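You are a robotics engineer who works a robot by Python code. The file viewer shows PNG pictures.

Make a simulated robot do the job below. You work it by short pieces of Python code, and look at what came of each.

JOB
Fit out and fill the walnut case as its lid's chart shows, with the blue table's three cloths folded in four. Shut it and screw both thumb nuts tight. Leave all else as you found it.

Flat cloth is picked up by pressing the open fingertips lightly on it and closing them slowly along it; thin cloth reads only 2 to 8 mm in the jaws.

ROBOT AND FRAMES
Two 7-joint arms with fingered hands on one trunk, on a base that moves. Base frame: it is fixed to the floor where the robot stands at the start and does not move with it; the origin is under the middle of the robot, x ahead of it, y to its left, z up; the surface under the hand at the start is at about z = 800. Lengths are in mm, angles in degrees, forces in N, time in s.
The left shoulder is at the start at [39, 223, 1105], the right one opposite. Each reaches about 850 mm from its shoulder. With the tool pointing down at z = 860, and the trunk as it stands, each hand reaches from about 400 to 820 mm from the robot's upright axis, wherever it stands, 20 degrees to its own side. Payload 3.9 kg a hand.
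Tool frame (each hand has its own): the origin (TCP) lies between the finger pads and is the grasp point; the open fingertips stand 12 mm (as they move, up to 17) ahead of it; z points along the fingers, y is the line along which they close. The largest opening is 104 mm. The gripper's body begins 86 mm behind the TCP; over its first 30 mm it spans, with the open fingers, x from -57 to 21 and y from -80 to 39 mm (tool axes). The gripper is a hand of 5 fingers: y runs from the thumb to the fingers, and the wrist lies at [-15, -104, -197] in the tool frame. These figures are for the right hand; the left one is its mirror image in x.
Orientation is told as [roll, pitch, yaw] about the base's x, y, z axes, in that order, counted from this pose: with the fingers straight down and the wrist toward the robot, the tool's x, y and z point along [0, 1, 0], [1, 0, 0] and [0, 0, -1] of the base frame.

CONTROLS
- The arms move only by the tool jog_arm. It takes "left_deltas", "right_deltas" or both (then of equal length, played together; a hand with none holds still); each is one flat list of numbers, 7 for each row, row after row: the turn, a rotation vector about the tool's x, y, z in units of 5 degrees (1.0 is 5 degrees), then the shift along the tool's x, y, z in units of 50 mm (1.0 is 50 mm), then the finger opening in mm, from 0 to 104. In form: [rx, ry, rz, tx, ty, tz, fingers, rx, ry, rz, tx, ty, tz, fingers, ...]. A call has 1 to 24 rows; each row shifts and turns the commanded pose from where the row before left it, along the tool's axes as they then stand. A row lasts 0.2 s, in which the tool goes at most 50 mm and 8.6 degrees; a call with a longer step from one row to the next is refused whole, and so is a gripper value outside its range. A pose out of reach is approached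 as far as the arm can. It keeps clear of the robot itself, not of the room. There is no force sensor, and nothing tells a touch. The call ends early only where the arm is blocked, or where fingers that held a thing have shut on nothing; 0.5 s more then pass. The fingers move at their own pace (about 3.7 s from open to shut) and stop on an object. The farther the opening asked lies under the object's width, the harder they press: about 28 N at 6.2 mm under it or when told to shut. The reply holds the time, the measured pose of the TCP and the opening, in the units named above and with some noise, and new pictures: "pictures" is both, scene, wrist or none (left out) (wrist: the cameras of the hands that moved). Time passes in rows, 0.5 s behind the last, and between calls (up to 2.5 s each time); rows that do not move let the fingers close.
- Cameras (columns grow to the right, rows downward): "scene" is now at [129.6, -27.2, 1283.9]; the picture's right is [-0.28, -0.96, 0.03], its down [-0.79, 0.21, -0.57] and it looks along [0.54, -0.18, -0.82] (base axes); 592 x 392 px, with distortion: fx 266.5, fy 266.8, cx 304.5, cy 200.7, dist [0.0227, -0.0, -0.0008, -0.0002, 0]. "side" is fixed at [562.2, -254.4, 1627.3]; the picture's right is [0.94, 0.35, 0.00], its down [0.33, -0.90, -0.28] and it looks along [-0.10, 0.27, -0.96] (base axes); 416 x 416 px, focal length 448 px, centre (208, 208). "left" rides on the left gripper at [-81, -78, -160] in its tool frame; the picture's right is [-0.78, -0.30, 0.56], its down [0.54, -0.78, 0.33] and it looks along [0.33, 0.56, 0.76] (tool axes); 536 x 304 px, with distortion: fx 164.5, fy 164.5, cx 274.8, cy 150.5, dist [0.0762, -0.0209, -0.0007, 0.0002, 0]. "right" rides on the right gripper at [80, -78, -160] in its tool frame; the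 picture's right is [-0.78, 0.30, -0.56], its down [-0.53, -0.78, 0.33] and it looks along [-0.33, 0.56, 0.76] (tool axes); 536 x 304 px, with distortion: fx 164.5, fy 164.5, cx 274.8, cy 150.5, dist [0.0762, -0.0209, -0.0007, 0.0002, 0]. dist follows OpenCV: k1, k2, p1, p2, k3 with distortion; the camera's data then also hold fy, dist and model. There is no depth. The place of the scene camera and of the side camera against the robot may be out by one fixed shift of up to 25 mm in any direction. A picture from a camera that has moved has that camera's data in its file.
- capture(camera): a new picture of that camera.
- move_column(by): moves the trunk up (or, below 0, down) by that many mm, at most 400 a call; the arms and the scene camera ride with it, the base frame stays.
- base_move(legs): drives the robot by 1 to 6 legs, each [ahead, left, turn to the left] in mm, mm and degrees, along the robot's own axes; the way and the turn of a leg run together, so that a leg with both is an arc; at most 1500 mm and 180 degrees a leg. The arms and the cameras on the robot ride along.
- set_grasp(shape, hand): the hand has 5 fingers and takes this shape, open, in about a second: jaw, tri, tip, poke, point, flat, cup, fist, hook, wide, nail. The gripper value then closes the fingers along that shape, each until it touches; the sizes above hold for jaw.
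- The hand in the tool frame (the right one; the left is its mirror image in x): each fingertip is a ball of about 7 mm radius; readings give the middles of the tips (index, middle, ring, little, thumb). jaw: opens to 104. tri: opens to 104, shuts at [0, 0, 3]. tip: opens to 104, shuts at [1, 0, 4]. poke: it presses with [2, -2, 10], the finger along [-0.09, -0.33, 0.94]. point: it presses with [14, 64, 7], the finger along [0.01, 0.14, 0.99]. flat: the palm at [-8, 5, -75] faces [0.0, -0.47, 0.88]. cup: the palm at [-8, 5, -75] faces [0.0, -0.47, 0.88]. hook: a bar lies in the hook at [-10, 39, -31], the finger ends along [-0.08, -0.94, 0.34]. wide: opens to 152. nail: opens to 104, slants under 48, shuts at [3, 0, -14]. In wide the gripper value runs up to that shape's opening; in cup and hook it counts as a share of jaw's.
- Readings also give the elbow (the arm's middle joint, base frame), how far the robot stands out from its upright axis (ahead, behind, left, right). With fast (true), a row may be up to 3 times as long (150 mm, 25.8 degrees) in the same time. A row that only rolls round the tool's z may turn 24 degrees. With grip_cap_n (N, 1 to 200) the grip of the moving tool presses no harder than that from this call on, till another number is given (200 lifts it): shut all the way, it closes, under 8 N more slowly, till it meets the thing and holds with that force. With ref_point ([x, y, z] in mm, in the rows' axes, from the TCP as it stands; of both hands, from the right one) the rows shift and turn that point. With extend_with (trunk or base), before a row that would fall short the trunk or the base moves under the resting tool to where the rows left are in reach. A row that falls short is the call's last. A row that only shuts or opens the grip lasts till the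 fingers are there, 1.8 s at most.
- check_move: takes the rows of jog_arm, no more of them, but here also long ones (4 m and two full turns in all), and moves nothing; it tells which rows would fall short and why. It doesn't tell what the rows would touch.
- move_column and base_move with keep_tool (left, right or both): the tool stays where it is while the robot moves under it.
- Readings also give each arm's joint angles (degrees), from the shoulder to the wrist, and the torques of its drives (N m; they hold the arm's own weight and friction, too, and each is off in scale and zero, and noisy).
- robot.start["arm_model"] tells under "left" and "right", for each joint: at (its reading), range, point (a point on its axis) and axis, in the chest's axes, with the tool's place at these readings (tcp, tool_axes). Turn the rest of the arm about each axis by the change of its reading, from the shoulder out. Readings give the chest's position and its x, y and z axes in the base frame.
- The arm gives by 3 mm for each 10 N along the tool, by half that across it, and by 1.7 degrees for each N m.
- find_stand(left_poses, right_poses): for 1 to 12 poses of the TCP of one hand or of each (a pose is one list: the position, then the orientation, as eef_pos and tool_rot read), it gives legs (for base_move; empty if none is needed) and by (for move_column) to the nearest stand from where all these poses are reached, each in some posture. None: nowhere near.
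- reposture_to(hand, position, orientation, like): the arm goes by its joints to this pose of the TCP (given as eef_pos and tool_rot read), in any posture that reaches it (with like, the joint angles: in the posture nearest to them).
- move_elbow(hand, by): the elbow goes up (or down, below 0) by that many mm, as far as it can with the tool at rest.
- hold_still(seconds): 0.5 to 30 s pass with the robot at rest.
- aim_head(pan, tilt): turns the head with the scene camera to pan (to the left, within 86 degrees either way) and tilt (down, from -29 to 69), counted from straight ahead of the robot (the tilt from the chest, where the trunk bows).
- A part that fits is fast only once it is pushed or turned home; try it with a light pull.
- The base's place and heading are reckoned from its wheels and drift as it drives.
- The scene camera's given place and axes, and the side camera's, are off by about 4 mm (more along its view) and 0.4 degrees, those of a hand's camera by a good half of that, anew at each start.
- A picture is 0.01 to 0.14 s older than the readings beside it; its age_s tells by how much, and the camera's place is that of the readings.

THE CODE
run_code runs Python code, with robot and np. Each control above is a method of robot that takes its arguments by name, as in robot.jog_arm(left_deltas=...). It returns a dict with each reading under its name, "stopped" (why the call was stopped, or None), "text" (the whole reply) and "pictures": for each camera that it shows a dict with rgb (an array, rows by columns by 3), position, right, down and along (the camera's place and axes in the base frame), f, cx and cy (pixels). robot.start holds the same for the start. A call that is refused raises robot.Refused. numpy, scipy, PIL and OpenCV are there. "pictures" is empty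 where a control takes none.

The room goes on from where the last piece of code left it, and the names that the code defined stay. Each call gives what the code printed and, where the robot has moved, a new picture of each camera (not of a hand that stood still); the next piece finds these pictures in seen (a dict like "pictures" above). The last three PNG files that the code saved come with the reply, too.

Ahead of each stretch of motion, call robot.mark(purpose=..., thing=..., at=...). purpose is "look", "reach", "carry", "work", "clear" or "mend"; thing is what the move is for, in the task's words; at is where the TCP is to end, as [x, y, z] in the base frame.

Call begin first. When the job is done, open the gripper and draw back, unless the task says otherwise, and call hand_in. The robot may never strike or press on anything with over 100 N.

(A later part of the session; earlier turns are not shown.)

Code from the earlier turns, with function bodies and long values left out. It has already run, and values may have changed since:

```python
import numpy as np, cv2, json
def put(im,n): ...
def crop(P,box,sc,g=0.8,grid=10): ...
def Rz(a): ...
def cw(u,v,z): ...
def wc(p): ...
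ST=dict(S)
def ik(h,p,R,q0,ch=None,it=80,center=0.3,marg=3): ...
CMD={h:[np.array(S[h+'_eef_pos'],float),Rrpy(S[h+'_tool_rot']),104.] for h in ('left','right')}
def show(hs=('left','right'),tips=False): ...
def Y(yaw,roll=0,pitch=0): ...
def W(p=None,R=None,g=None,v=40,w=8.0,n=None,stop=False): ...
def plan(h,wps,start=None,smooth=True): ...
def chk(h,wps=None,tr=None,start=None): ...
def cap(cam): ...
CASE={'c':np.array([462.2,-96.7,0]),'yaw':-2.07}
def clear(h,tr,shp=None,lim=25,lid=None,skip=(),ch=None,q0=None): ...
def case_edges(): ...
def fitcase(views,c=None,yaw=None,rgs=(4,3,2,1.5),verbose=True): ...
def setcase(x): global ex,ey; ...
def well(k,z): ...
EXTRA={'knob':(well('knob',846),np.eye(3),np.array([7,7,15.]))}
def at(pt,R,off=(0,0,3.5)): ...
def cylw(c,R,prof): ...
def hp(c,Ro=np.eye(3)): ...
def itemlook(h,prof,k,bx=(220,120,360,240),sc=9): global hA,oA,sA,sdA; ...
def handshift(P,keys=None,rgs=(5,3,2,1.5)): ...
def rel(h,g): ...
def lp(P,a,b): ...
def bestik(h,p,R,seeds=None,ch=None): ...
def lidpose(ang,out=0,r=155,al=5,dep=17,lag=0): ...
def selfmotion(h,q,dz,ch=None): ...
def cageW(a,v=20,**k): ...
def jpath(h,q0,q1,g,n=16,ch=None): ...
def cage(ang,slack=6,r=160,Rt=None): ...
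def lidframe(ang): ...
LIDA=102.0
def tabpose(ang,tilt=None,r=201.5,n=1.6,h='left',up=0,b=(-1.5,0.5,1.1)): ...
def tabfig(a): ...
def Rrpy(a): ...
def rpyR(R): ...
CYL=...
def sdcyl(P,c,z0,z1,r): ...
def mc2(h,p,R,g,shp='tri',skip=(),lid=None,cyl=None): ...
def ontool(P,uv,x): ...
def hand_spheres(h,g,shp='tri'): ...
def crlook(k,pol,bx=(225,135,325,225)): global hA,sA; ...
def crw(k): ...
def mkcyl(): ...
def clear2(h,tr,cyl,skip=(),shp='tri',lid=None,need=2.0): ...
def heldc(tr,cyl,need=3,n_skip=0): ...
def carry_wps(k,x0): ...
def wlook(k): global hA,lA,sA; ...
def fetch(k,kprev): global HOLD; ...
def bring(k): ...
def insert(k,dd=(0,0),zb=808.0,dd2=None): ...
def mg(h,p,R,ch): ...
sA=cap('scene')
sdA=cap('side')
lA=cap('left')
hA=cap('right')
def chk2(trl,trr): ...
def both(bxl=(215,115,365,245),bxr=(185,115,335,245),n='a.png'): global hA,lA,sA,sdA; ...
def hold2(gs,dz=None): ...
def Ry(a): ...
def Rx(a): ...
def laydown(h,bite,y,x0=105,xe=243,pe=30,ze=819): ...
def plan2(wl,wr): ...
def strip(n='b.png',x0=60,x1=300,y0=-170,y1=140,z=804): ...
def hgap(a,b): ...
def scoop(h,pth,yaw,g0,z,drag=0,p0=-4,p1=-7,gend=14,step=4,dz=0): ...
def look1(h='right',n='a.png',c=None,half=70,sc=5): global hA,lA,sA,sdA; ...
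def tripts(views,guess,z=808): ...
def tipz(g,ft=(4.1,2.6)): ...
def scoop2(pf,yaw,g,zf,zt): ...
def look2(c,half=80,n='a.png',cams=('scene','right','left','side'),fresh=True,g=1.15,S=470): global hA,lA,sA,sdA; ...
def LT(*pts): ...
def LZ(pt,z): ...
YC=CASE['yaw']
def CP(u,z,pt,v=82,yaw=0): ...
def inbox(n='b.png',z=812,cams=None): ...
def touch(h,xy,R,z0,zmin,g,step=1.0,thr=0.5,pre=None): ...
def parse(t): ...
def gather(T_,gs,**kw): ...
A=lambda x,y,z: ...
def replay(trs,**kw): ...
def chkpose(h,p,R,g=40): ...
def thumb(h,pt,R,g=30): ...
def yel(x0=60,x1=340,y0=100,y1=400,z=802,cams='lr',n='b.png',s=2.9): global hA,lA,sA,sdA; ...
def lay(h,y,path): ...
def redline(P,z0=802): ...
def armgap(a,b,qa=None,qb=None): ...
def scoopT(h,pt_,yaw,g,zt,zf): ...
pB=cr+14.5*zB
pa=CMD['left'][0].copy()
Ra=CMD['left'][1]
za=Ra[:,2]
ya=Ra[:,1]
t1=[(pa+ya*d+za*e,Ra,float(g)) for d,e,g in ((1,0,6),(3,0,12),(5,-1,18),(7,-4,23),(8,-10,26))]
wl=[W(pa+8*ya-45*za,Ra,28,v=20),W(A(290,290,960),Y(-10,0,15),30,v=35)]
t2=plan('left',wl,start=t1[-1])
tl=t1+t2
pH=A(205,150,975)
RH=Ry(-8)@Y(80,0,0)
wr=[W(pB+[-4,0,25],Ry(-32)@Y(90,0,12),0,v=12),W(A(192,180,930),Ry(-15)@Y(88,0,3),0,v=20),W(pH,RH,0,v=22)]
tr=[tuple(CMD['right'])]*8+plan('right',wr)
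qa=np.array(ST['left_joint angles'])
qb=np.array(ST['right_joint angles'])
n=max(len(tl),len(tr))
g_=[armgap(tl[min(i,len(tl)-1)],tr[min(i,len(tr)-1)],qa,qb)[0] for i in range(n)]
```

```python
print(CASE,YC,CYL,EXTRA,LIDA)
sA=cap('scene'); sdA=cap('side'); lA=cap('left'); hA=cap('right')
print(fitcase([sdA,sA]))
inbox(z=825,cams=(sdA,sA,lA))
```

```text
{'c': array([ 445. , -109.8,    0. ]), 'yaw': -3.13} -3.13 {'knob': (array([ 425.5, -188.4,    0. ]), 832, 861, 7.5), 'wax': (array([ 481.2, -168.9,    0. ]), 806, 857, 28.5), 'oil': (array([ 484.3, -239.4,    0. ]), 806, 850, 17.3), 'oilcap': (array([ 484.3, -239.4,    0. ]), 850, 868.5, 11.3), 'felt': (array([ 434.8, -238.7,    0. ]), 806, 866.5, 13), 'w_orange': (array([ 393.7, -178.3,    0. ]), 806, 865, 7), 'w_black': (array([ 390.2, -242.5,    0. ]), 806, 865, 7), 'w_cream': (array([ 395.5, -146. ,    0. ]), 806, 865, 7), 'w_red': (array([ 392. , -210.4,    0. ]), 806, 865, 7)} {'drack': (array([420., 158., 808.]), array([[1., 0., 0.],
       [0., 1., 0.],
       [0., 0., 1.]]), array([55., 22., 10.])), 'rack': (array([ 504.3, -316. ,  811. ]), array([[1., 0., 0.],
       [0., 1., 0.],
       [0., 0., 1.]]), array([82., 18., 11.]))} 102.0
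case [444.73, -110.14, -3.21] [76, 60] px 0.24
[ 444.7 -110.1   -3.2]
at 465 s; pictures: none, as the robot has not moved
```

```python
setcase(np.array([444.73,-110.14,-3.21])); YC=-3.21
inbox('c.png',z=825,cams=(sdA,sA))
def SP(v,z,pt,u=-12,lean=0,yaw=90): return cw(u,v,z),Rz(YC)@Ry(-lean)@Y(yaw,0,pt)
qb=np.array(ST['right_joint angles'])
for v,z,pt in ((240,985,-5),(190,965,-15),(150,925,-30),(115,900,-35),(80,888,-35),(50,875,-28),(36,858,-15),(40,850,-5)):
    o=[]
    for lean in (0,10,20):
        p,R=SP(v,z,pt,lean=lean); q,e,m=ik('right',p,R,qb,None,it=100); o.append((round(e),round(m)))
    p,R=SP(v,z,pt,lean=10)
    print(v,z,pt,p.round(),o,mc2('right',p,R,5)[:3])
```

```text
240 985 -5 [446. 130. 985.] [(103, 13), (75, 12), (37, 12)] [(117.3, 'lid', 'curled'), (118.9, 'lwall', 'thumb'), (132.7, 'lugs', 'palm')]
190 965 -15 [443.  80. 965.] [(64, 3), (35, 3), (0, 9)] [(80.6, 'lwall', 'thumb'), (93.2, 'lid', 'curled'), (107.5, 'front', 'thumb')]
150 925 -30 [441.  40. 925.] [(46, 3), (30, 20), (0, 10)] [(39.5, 'lwall', 'thumb'), (75.1, 'front', 'finger'), (78.9, 'studL', 'thumb')]
115 900 -35 [439.   5. 900.] [(51, 20), (32, 20), (6, 3)] [(35.7, 'lwall', 'finger'), (60.6, 'studR', 'cam'), (62.4, 'front', 'finger')]
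80 888 -35 [437. -30. 888.] [(49, 20), (25, 3), (5, 3)] [(36.5, 'div', 'thumb'), (42.5, 'studR', 'cam'), (58.6, 'front', 'finger')]
50 875 -28 [436. -60. 875.] [(46, 20), (23, 21), (0, 21)] [(15.8, 'div', 'thumb'), (44.2, 'w_cream', 'thumb'), (48.9, 'studR', 'cam')]
36 858 -15 [435. -74. 858.] [(44, 20), (126, 3), (0, 35)] [(1.9, 'div', 'thumb'), (36.4, 'w_cream', 'thumb'), (49.6, 'wax', 'thumb')]
40 850 -5 [435. -70. 850.] [(40, 3), (4, 9), (0, 37)] [(7.1, 'div', 'thumb'), (42.3, 'w_cream', 'thumb'), (49.1, 'front', 'finger')]
at 465 s; pictures: c.png
```

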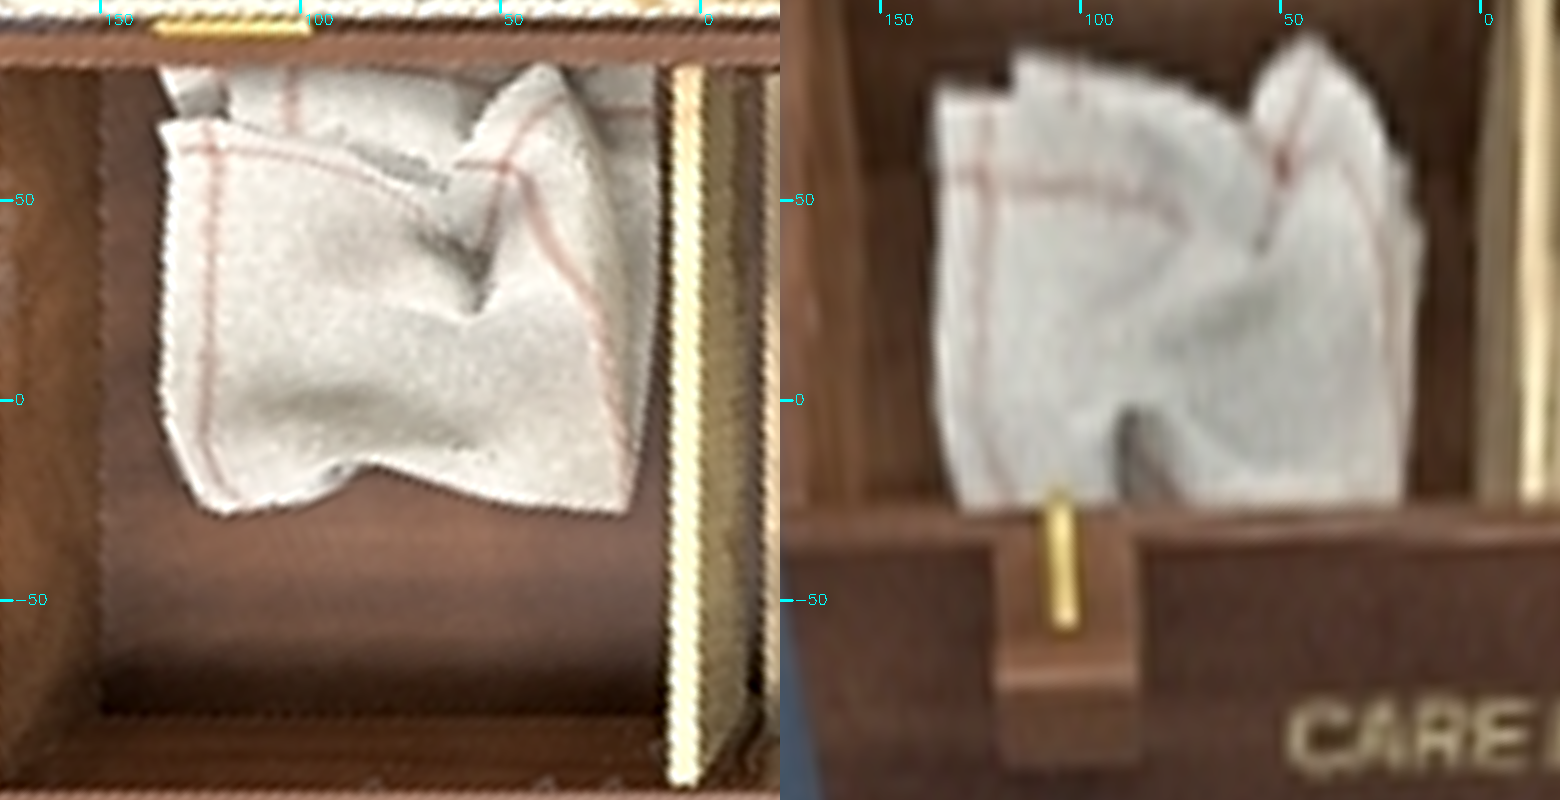

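```python
def mkpath(lean=22,u=-14,yaw=85):
    L=[((330,150,985),Ry(-20)@Y(80,0,-5),40)]
    for v,z,pt,sp in ((205,972,-15,35),(160,935,-28,22),(120,905,-33,16),(80,892,-32,14),(52,880,-25,12)):
        p,R=SP(v,z,pt,u=u,lean=lean,yaw=yaw); L.append((p,R,sp))
    return [W(np.array(p,float),R,0,v=sp) for p,R,sp in L]
for lean in (18,22,26):
    tr=plan('right',mkpath(lean)); print(lean,len(tr)); clear('right',tr,skip=('table',)); print(chk('right',tr=tr)[:250])
    print(min(armgap(CMD['left'],t,np.array(ST['left_joint angles']),qb)[0] for t in tr[:8]))
```

```text
18 20
ik err 0.0 margin 20 end q [ 78.  17. -61.  38. 122. -60. -94.] {'div': (23.3, 'thumb', 19)}
every row is in reach
right fingertips at the last pose, as now bent (base frame): [[427.0, -46.0, 879.0], [443.0, -49.0, 884.0], [435.0, -91.0, 942.0], [445.0, -95.0, 949.0], [433.0, -62.0, 876.0]]
51
22 20
ik err 0.0 margin 24 end q [ 75.  19. -57.  43. 118. -58. -95.] {'div': (22.7, 'thumb', 19)}
every row is in reach
right fingertips at the last pose, as now bent (base frame): [[427.0, -46.0, 879.0], [443.0, -49.0, 885.0], [430.0, -91.0, 942.0], [440.0, -95.0, 950.0], [433.0, -62.0, 876.0]]
51
26 20
ik err 0.0 margin 26 end q [ 73.  20. -54.  48. 115. -55. -96.] {'div': (22.1, 'thumb', 19)}
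every row is in reach
right fingertips at the last pose, as now bent (base frame): [[428.0, -46.0, 879.0], [443.0, -49.0, 886.0], [426.0, -91.0, 942.0], [435.0, -95.0, 951.0], [434.0, -62.0, 877.0]]
51
at 465 s; pictures: scene, side
```

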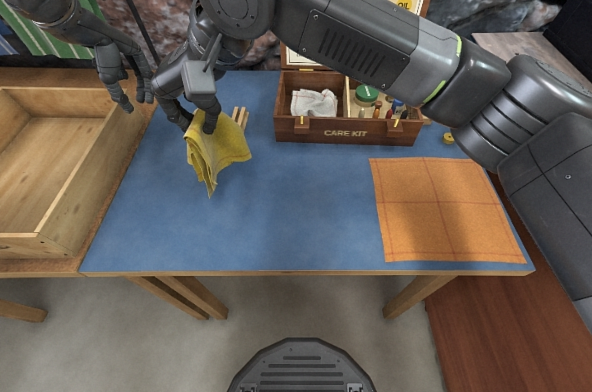

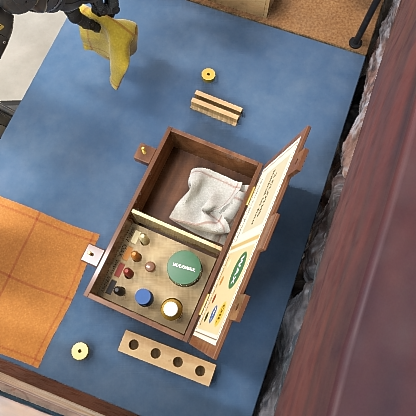

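```python
wr=[W(A(330,160,972),Ry(-18)@Y(82,0,-5),0,v=36)]
for v,z,pt,sp in ((262,958,-12,30),(205,938,-22,20),(160,918,-30,16),(118,902,-33,14)):
    p,R=SP(v,z,pt,u=-14,lean=20,yaw=85); wr.append(W(p,R,0,v=sp))
tr=plan('right',wr); clear('right',tr,skip=('table',)); t_=chk('right',tr=tr); print(len(tr),t_[:60]); assert 'every row' in t_
g_=min(armgap(CMD['left'],t,np.array(ST['left_joint angles']),qb)[0] for t in tr[:8]); print(g_); assert g_>25
robot.mark(purpose='carry',thing='yellow cloth, folded in four, into the left compartment',at=[float(x) for x in cw(-14,38,858).round()])
r=replay({'right':tr}); show('right'); print(ST['right_fingertips'])
look2(cw(0,160,880),half=120)
```

```text
ik err 11.4 margin 5 end q [  79.   10.  -62.   33.  131.  -58. -101.] {}
19 right hand would fall short: row 9 (row 9: the arm is stretc
Traceback (most recent call last):
  File "code216", line 4, in <module>
    tr=plan('right',wr); clear('right',tr,skip=('table',)); t_=chk('right',tr=tr); print(len(tr),t_[:60]); assert 'every row' in t_
                                                                                                                  ^^^^^^^^^^^^^^^^^
AssertionError
at 465 s; pictures: scene, side
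```

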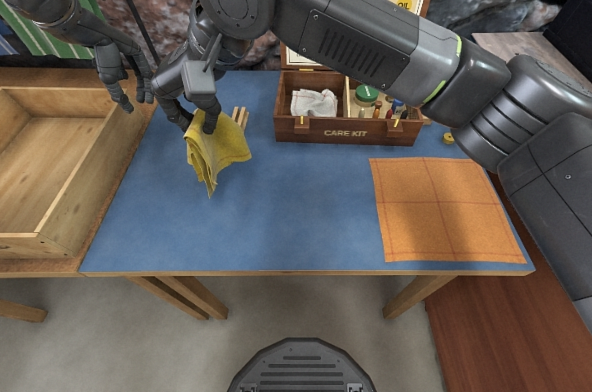

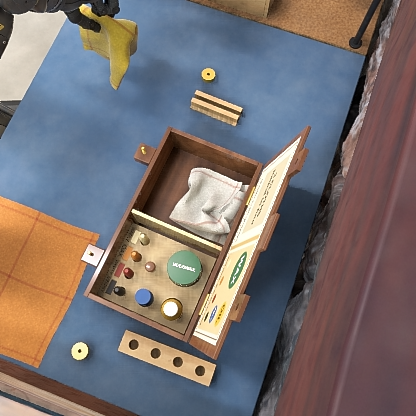

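```python
wr=[W(A(330,160,972),Ry(-20)@Y(80,0,-8),0,v=36)]
for v,z,pt,sp,u,ln,yw in ((255,956,-20,30,-28,26,80),(205,938,-25,20,-17,24,83),(160,918,-30,16,-14,22,85),(118,902,-33,14,-14,20,85)):
    p,R=SP(v,z,pt,u=u,lean=ln,yaw=yw); wr.append(W(p,R,0,v=sp))
tr=plan('right',wr); clear('right',tr,skip=('table',)); t_=chk('right',tr=tr); print(len(tr),t_[:60]); assert 'every row' in t_
g_=min(armgap(CMD['left'],t,np.array(ST['left_joint angles']),qb)[0] for t in tr[:8]); print(g_); assert g_>25
robot.mark(purpose='carry',thing='yellow cloth, folded in four, into the left compartment',at=[float(x) for x in cw(-14,38,858).round()])
r=replay({'right':tr}); show('right'); print(ST['right_fingertips'])
look2(cw(0,160,880),half=120)
```

```text
ik err 0.0 margin 23 end q [  78.   10.  -58.   33.  127.  -59. -101.] {}
18 every row is in reach
right fingertips at the last pose, as 
52
right t 469.4 [437.2, 9.1, 902.6] [-23.8, -32.4, 94.5] gap 10.4 | cmd [437.4   8.5 902. ] [-23.8 -32.5  94.8] 0.0 | q [74.2, 7.5, -42.5, 34.6, 109.9, -62.0, -96.6] elbow [89.0, -254.0, 999.0]
[[7.8, 9.2, 3.3], [-9.0, 9.2, 2.9], [-24.9, -3.8, -66.1], [-36.4, -5.6, -69.1], [1.2, -5.9, 1.1]]
at 470 s; pictures: scene, right, side, a.png
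```

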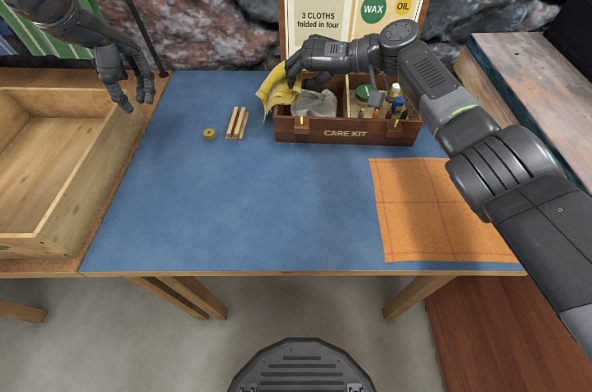

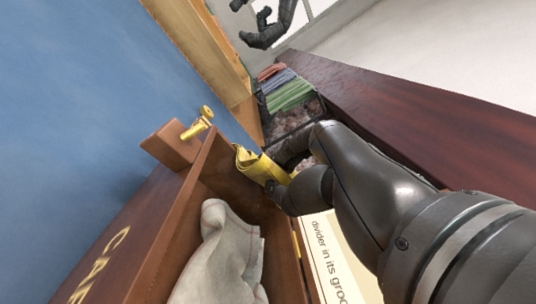

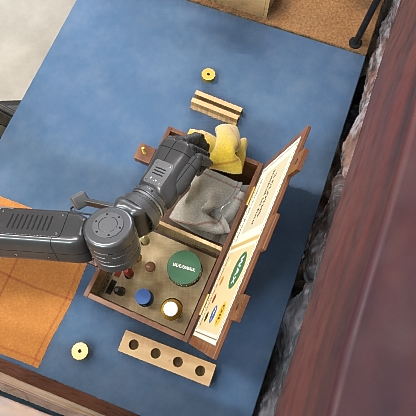

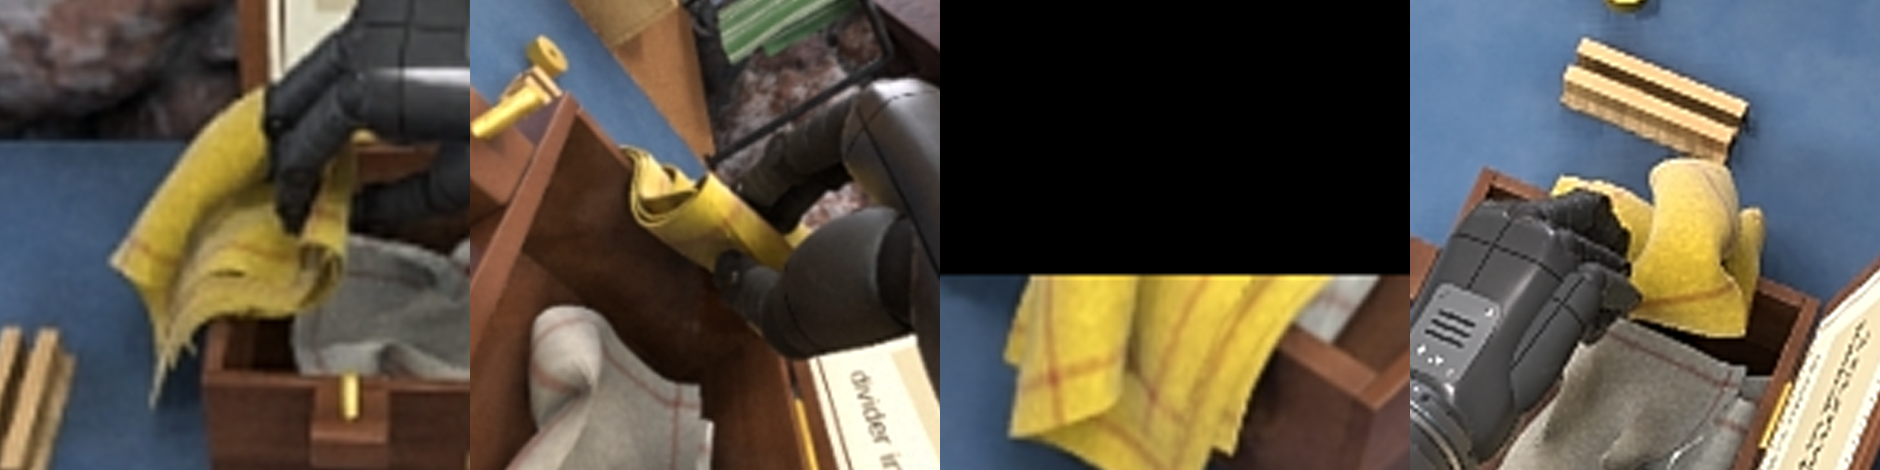

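```python
put(np.hstack([crop(sdA,(175,110,260,190),10,1.0),cv2.resize(crop(sA,(245,50,325,130),10,1.0),(800,800))]),'a.png')
put(np.hstack([crop(lA,(330,0,480,90),8,1.0),cv2.resize(lA['rgb'],(640,363)).repeat(2,0)[:720]]),'b.png')
```

```text
at 470 s; pictures: a.png, b.png
```

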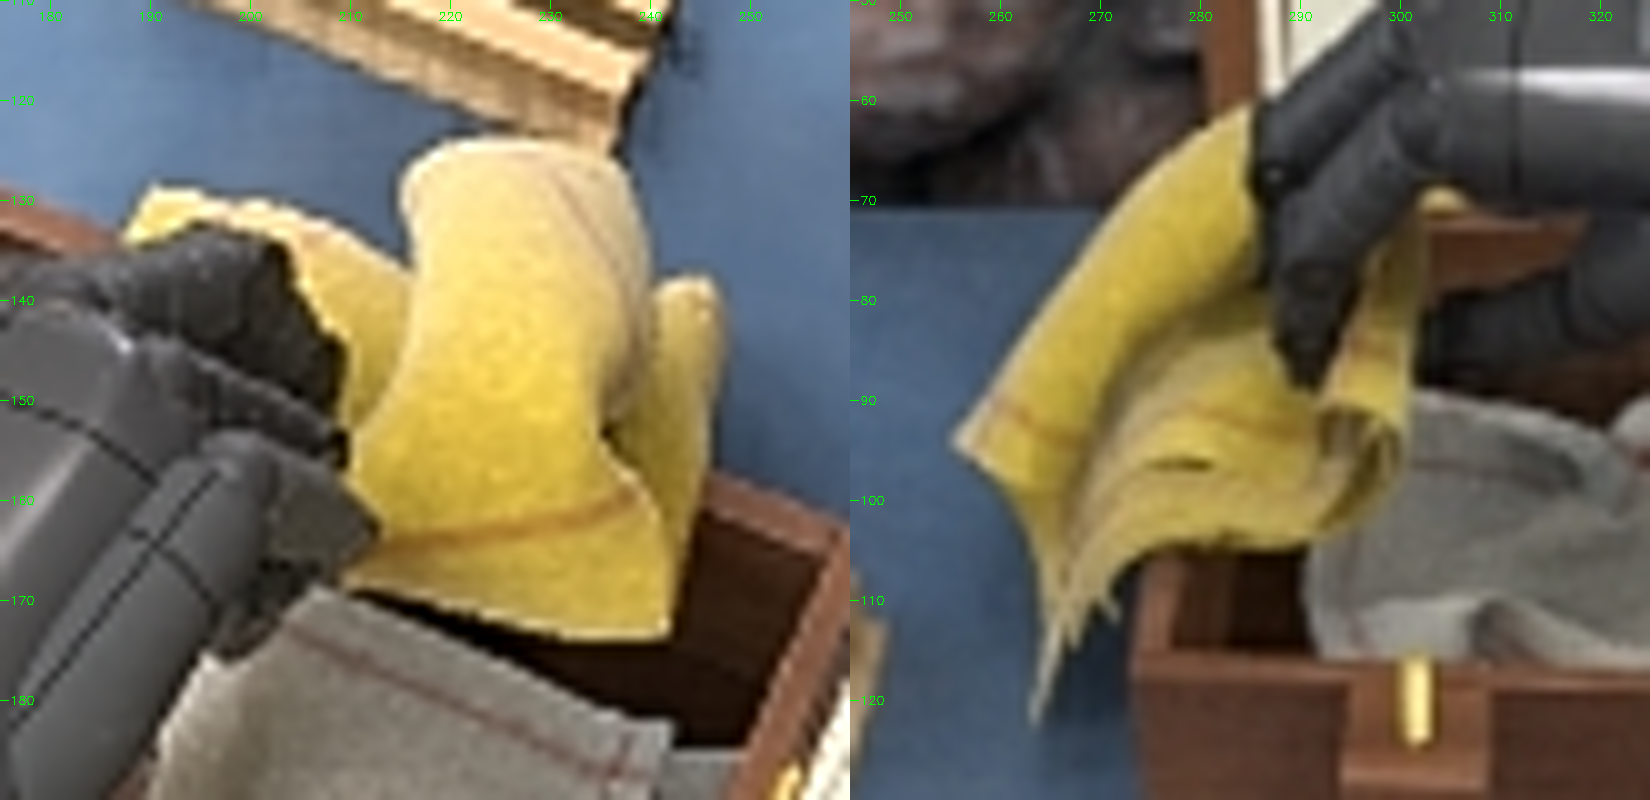

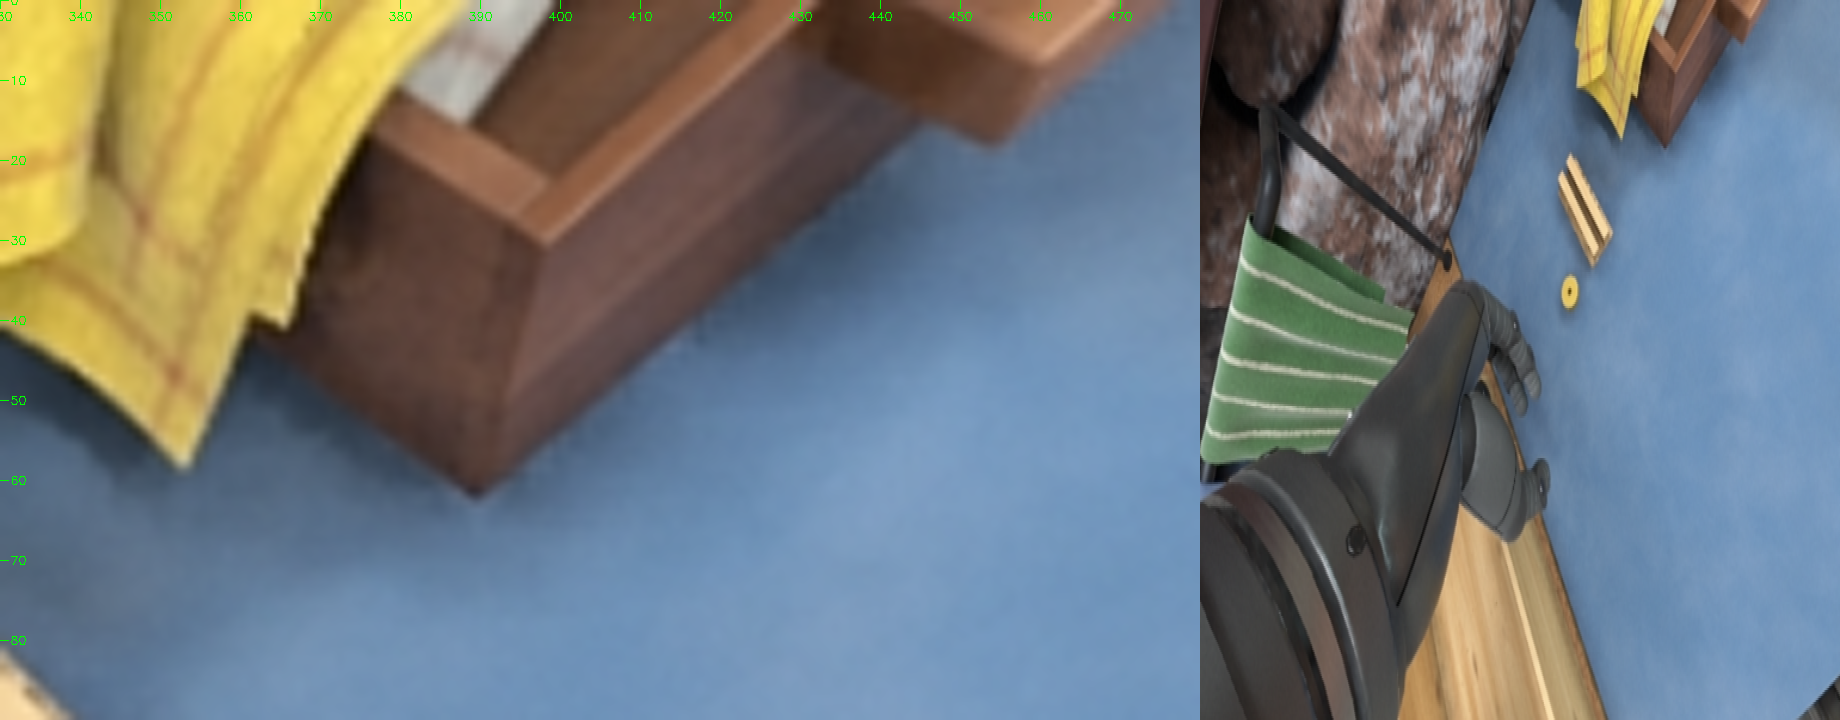

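```python
wr=[]
for v,z,pt,sp,u,ln,yw in ((80,893,-34,12,-14,18,85),(52,884,-32,10,-14,18,85),(36,879,-30,8,-14,17,85)):
    p,R=SP(v,z,pt,u=u,lean=ln,yaw=yw); wr.append(W(p,R,0,v=sp))
tr=plan('right',wr); t_=chk('right',tr=tr); print(len(tr),t_[:60]); assert 'every row' in t_
clear2('right',tr,CYL,need=5)
r=replay({'right':tr}); show('right'); print(ST['right_fingertips'])
look2(cw(0,100,865),half=100)
```

```text
10 every row is in reach
right fingertips at the last pose, as 
{'div': (10.0, 'thumb', 9.5)}
right t 472.3 [433.2, -74.0, 879.2] [-19.6, -30.0, 91.7] gap 10.4 | cmd [432.8 -73.4 879. ] [-19.7 -30.   91.7] 0.0 | q [74.0, 14.4, -43.7, 32.5, 112.5, -68.7, -98.3] elbow [82.0, -293.0, 1001.0]
[[7.8, 9.2, 3.3], [-9.0, 9.2, 2.9], [-24.9, -3.8, -66.1], [-36.4, -5.6, -69.1], [1.2, -5.9, 1.1]]
at 472 s; pictures: scene, right, side, a.png
```

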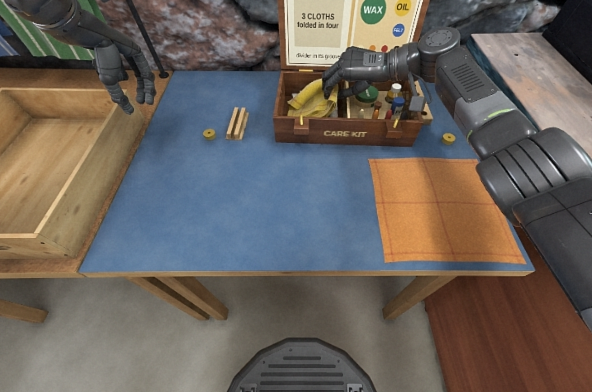

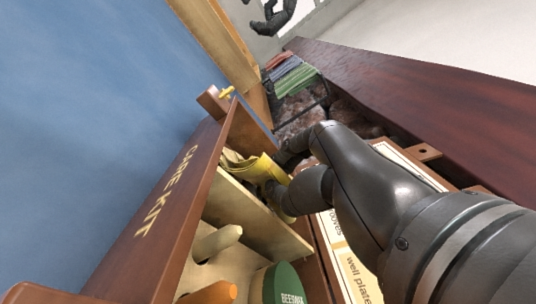

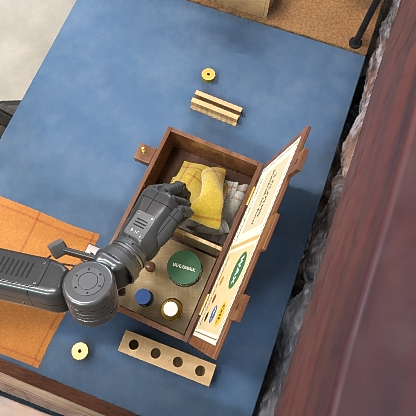

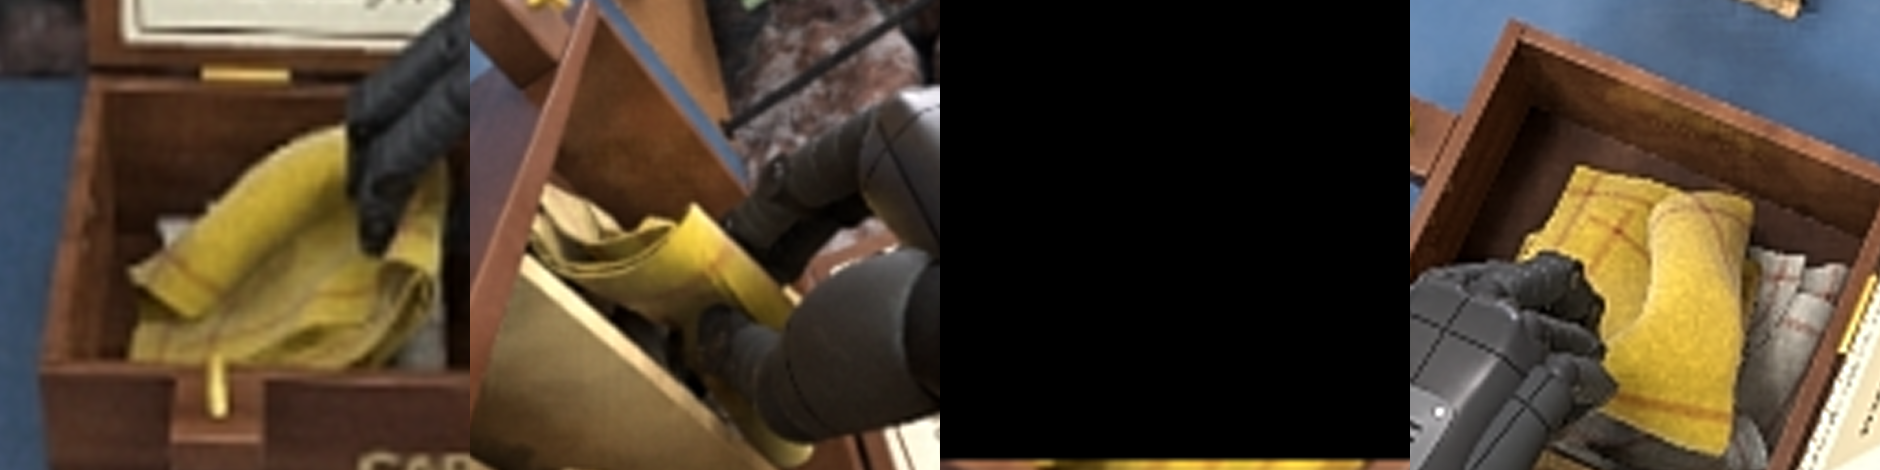

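```python
inbox('c.png',z=840,cams=(sdA,sA))
put(np.hstack([crop(sdA,(160,145,255,240),9,1.0),cv2.resize(crop(sA,(275,60,350,135),10,1.0),(855,855))]),'a.png')
for nm,a,b in (('roll end near',(180,318),(1655,205)),('roll end far',(130,270),(1752,205)),('corner',(133,325),(1578,167))):
    p,e=LT(a,b); print(nm,wc(p).round(),round(e,1))
```

```text
roll end near [ -7. 124. 832.] 0.9
roll end far [ 31. 145. 825.] 0.1
corner [-41. 128. 850.] 3.7
at 472 s; pictures: c.png, a.png
```

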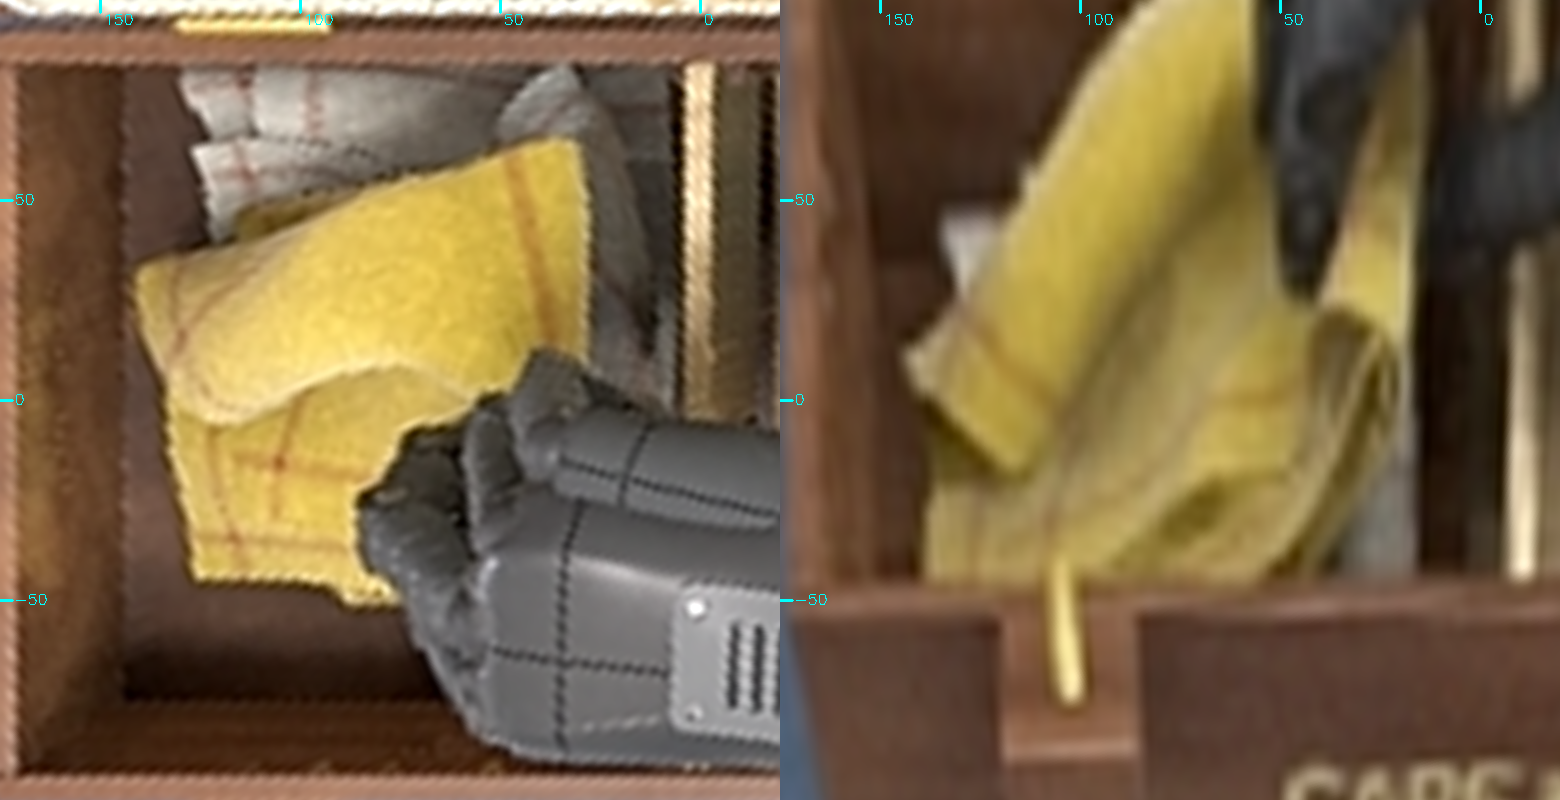

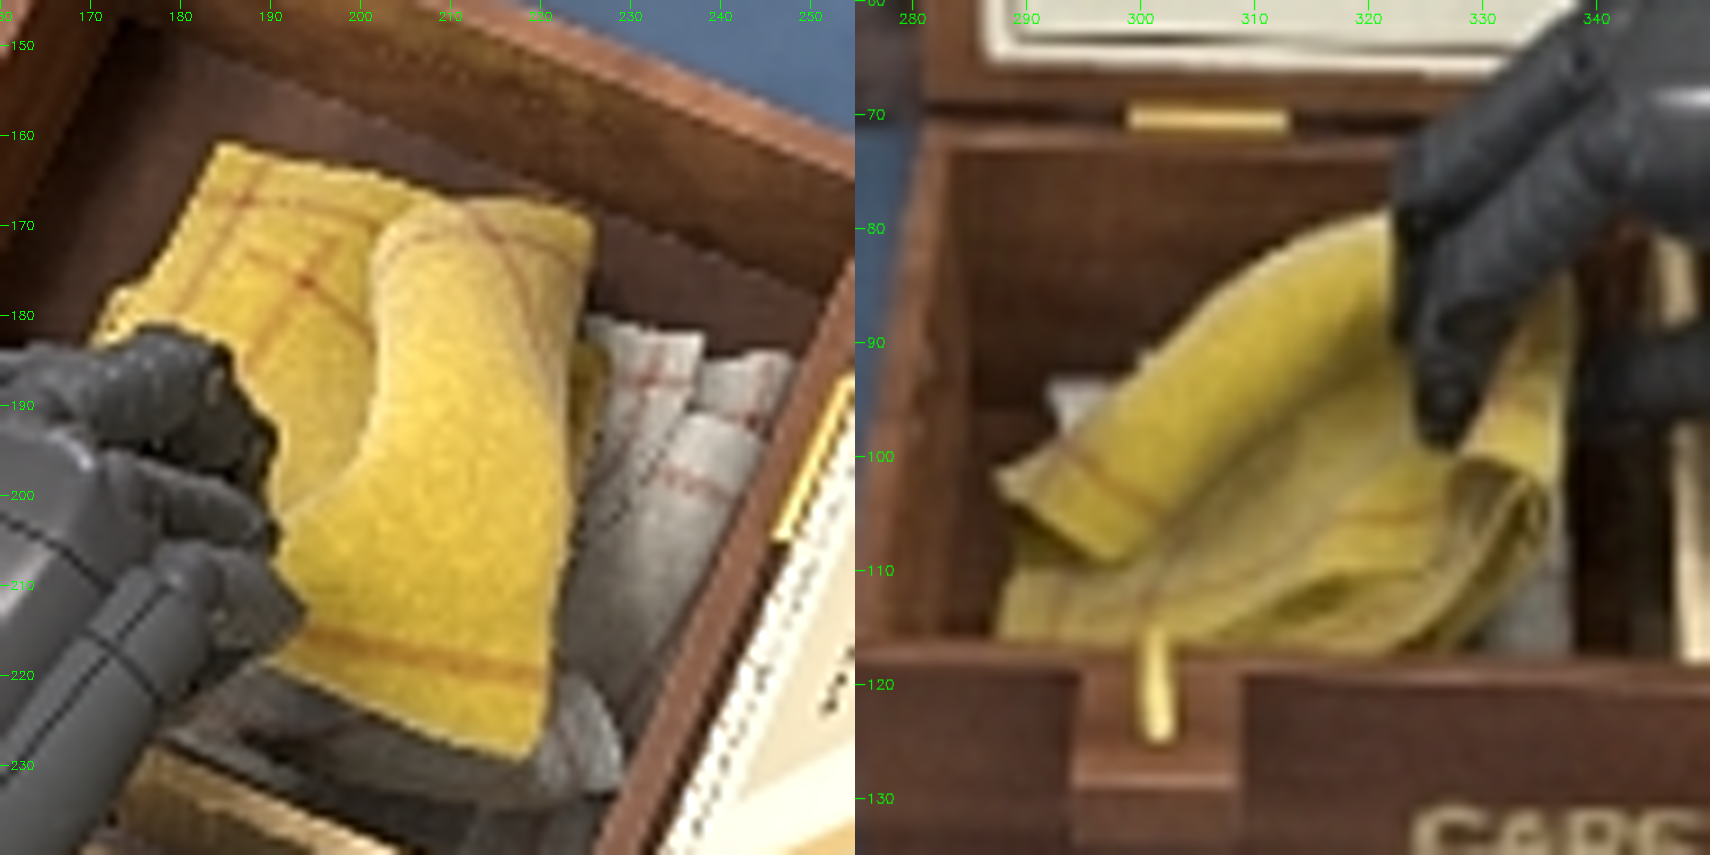

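```python
p1,R1=SP(41,864,-20,u=-10,lean=17,yaw=85)
t1=plan('right',[W(p1,R1,0,v=7)])
y1=R1[:,1]; z1=R1[:,2]
t2=[(p1+y1*d,R1,float(g)) for d,g in ((1,6),(3,12),(5,17),(7,22),(9,26),(9,26))]
p2=t2[-1][0]
t3=plan('right',[W(p2-z1*25+[0,0,3],R1,26,v=10),W(p2+[-12,5,62],Rz(YC)@Ry(-17)@Y(70,0,-15),26,v=20)],start=t2[-1])
tr=t1+t2+t3; t_=chk('right',tr=tr); print(len(tr),t_[:60]); assert 'every row' in t_
clear2('right',tr,CYL,need=4)
r=replay({'right':t1})
robot.mark(purpose='clear',thing='yellow cloth: let go',at=[float(x) for x in t3[-1][0].round()])
r=replay({'right':t2+t3}); show('right'); print(ST['right_fingertips'])
look2(cw(0,80,845),half=100); inbox('c.png',z=835,cams=(sdA,sA))
```

```text
17 every row is in reach
right fingertips at the last pose, as 
{'div': (6.7, 'thumb', 5.5)}
right t 477.5 [425.5, -56.1, 928.8] [-17.0, -20.0, 72.1] gap 26.0 | cmd [425.3 -55.2 929.2] [-17.  -20.1  72. ] 26.0 | q [76.7, 24.3, -58.0, 64.9, 90.8, -49.3, -50.0] elbow [71.0, -344.0, 1017.0]
[[9.1, 20.6, 4.3], [-9.1, 20.0, 3.5], [-25.1, -7.3, -55.1], [-36.3, -8.8, -62.2], [0.5, -21.0, 3.6]]
at 478 s; pictures: scene, right, side, a.png, c.png
```

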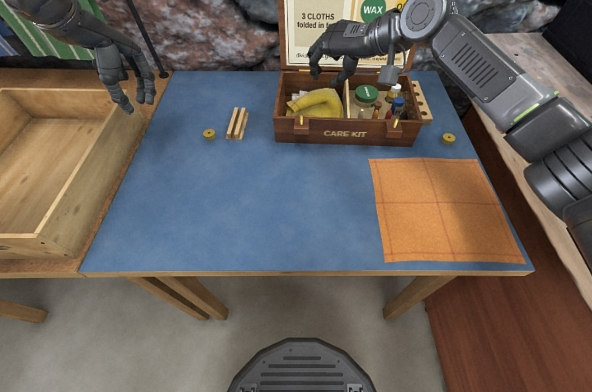

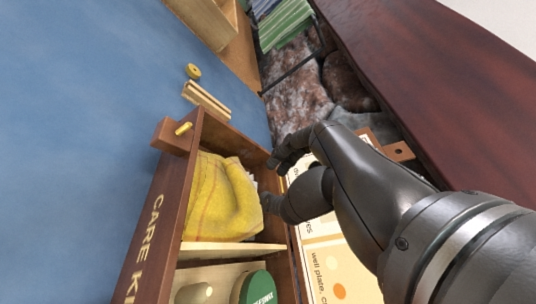

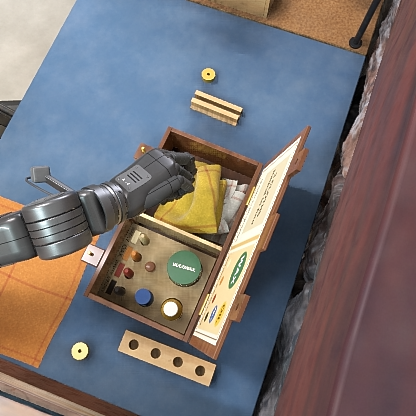

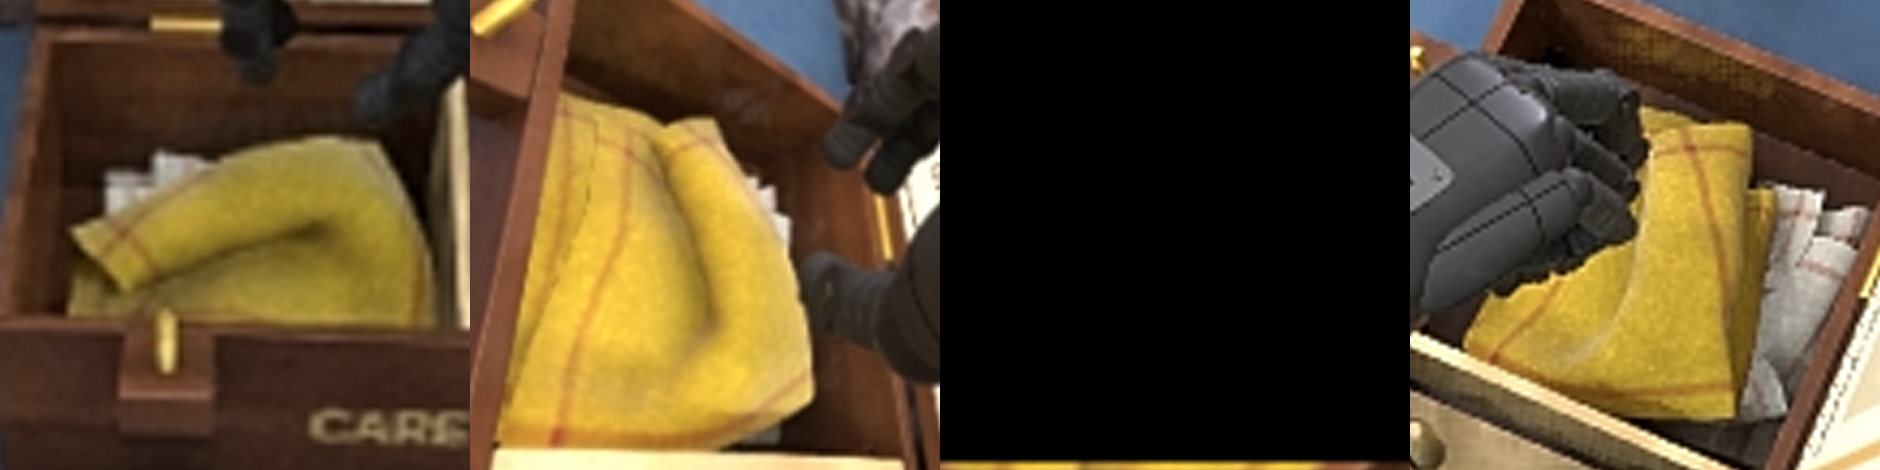

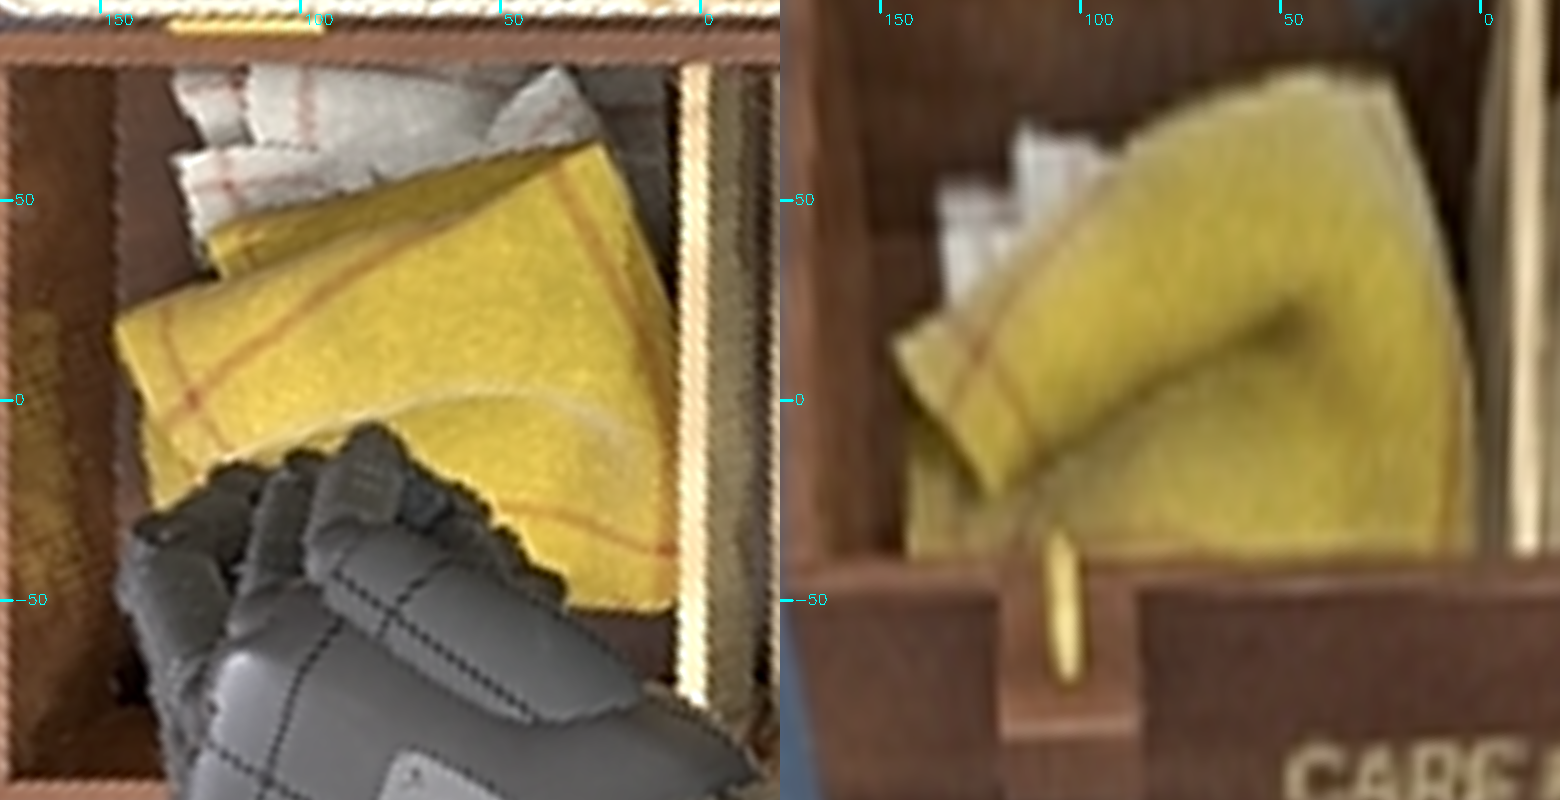

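```python
for nm,pts in (('cross on roll',[(124,234),(690,138),(1690,146)]),('roll near end',[(122,288),(665,128)]),('roll far end',[(72,229),(715,121),(1750,126)]),('C',[(378,143),(812,400),(1733,415)]),('outer cross',[(160,295),(627,140)]),('valley end',[(320,230),(712,325)]),('near cross',[(557,440),(1495,357)])):
    p,e=LT(*pts); print(nm,wc(p).round(),round(e,1))
put(crop(hA,(170,130,290,260),7,1.1),'a.png')
inbox('c.png',z=822,cams=(hA,sdA))
```

```text
cross on roll [ -1. 126. 840.] 1.6
roll near end [-20. 125. 838.] 1.6
roll far end [ 19. 148. 832.] 0.9
C [ 64.  24. 844.] 0.2
outer cross [-42. 106. 847.] 0.5
valley end [  7.  46. 843.] 0.3
near cross [-39.  10. 825.] 0.3
at 478 s; pictures: a.png, c.png
```

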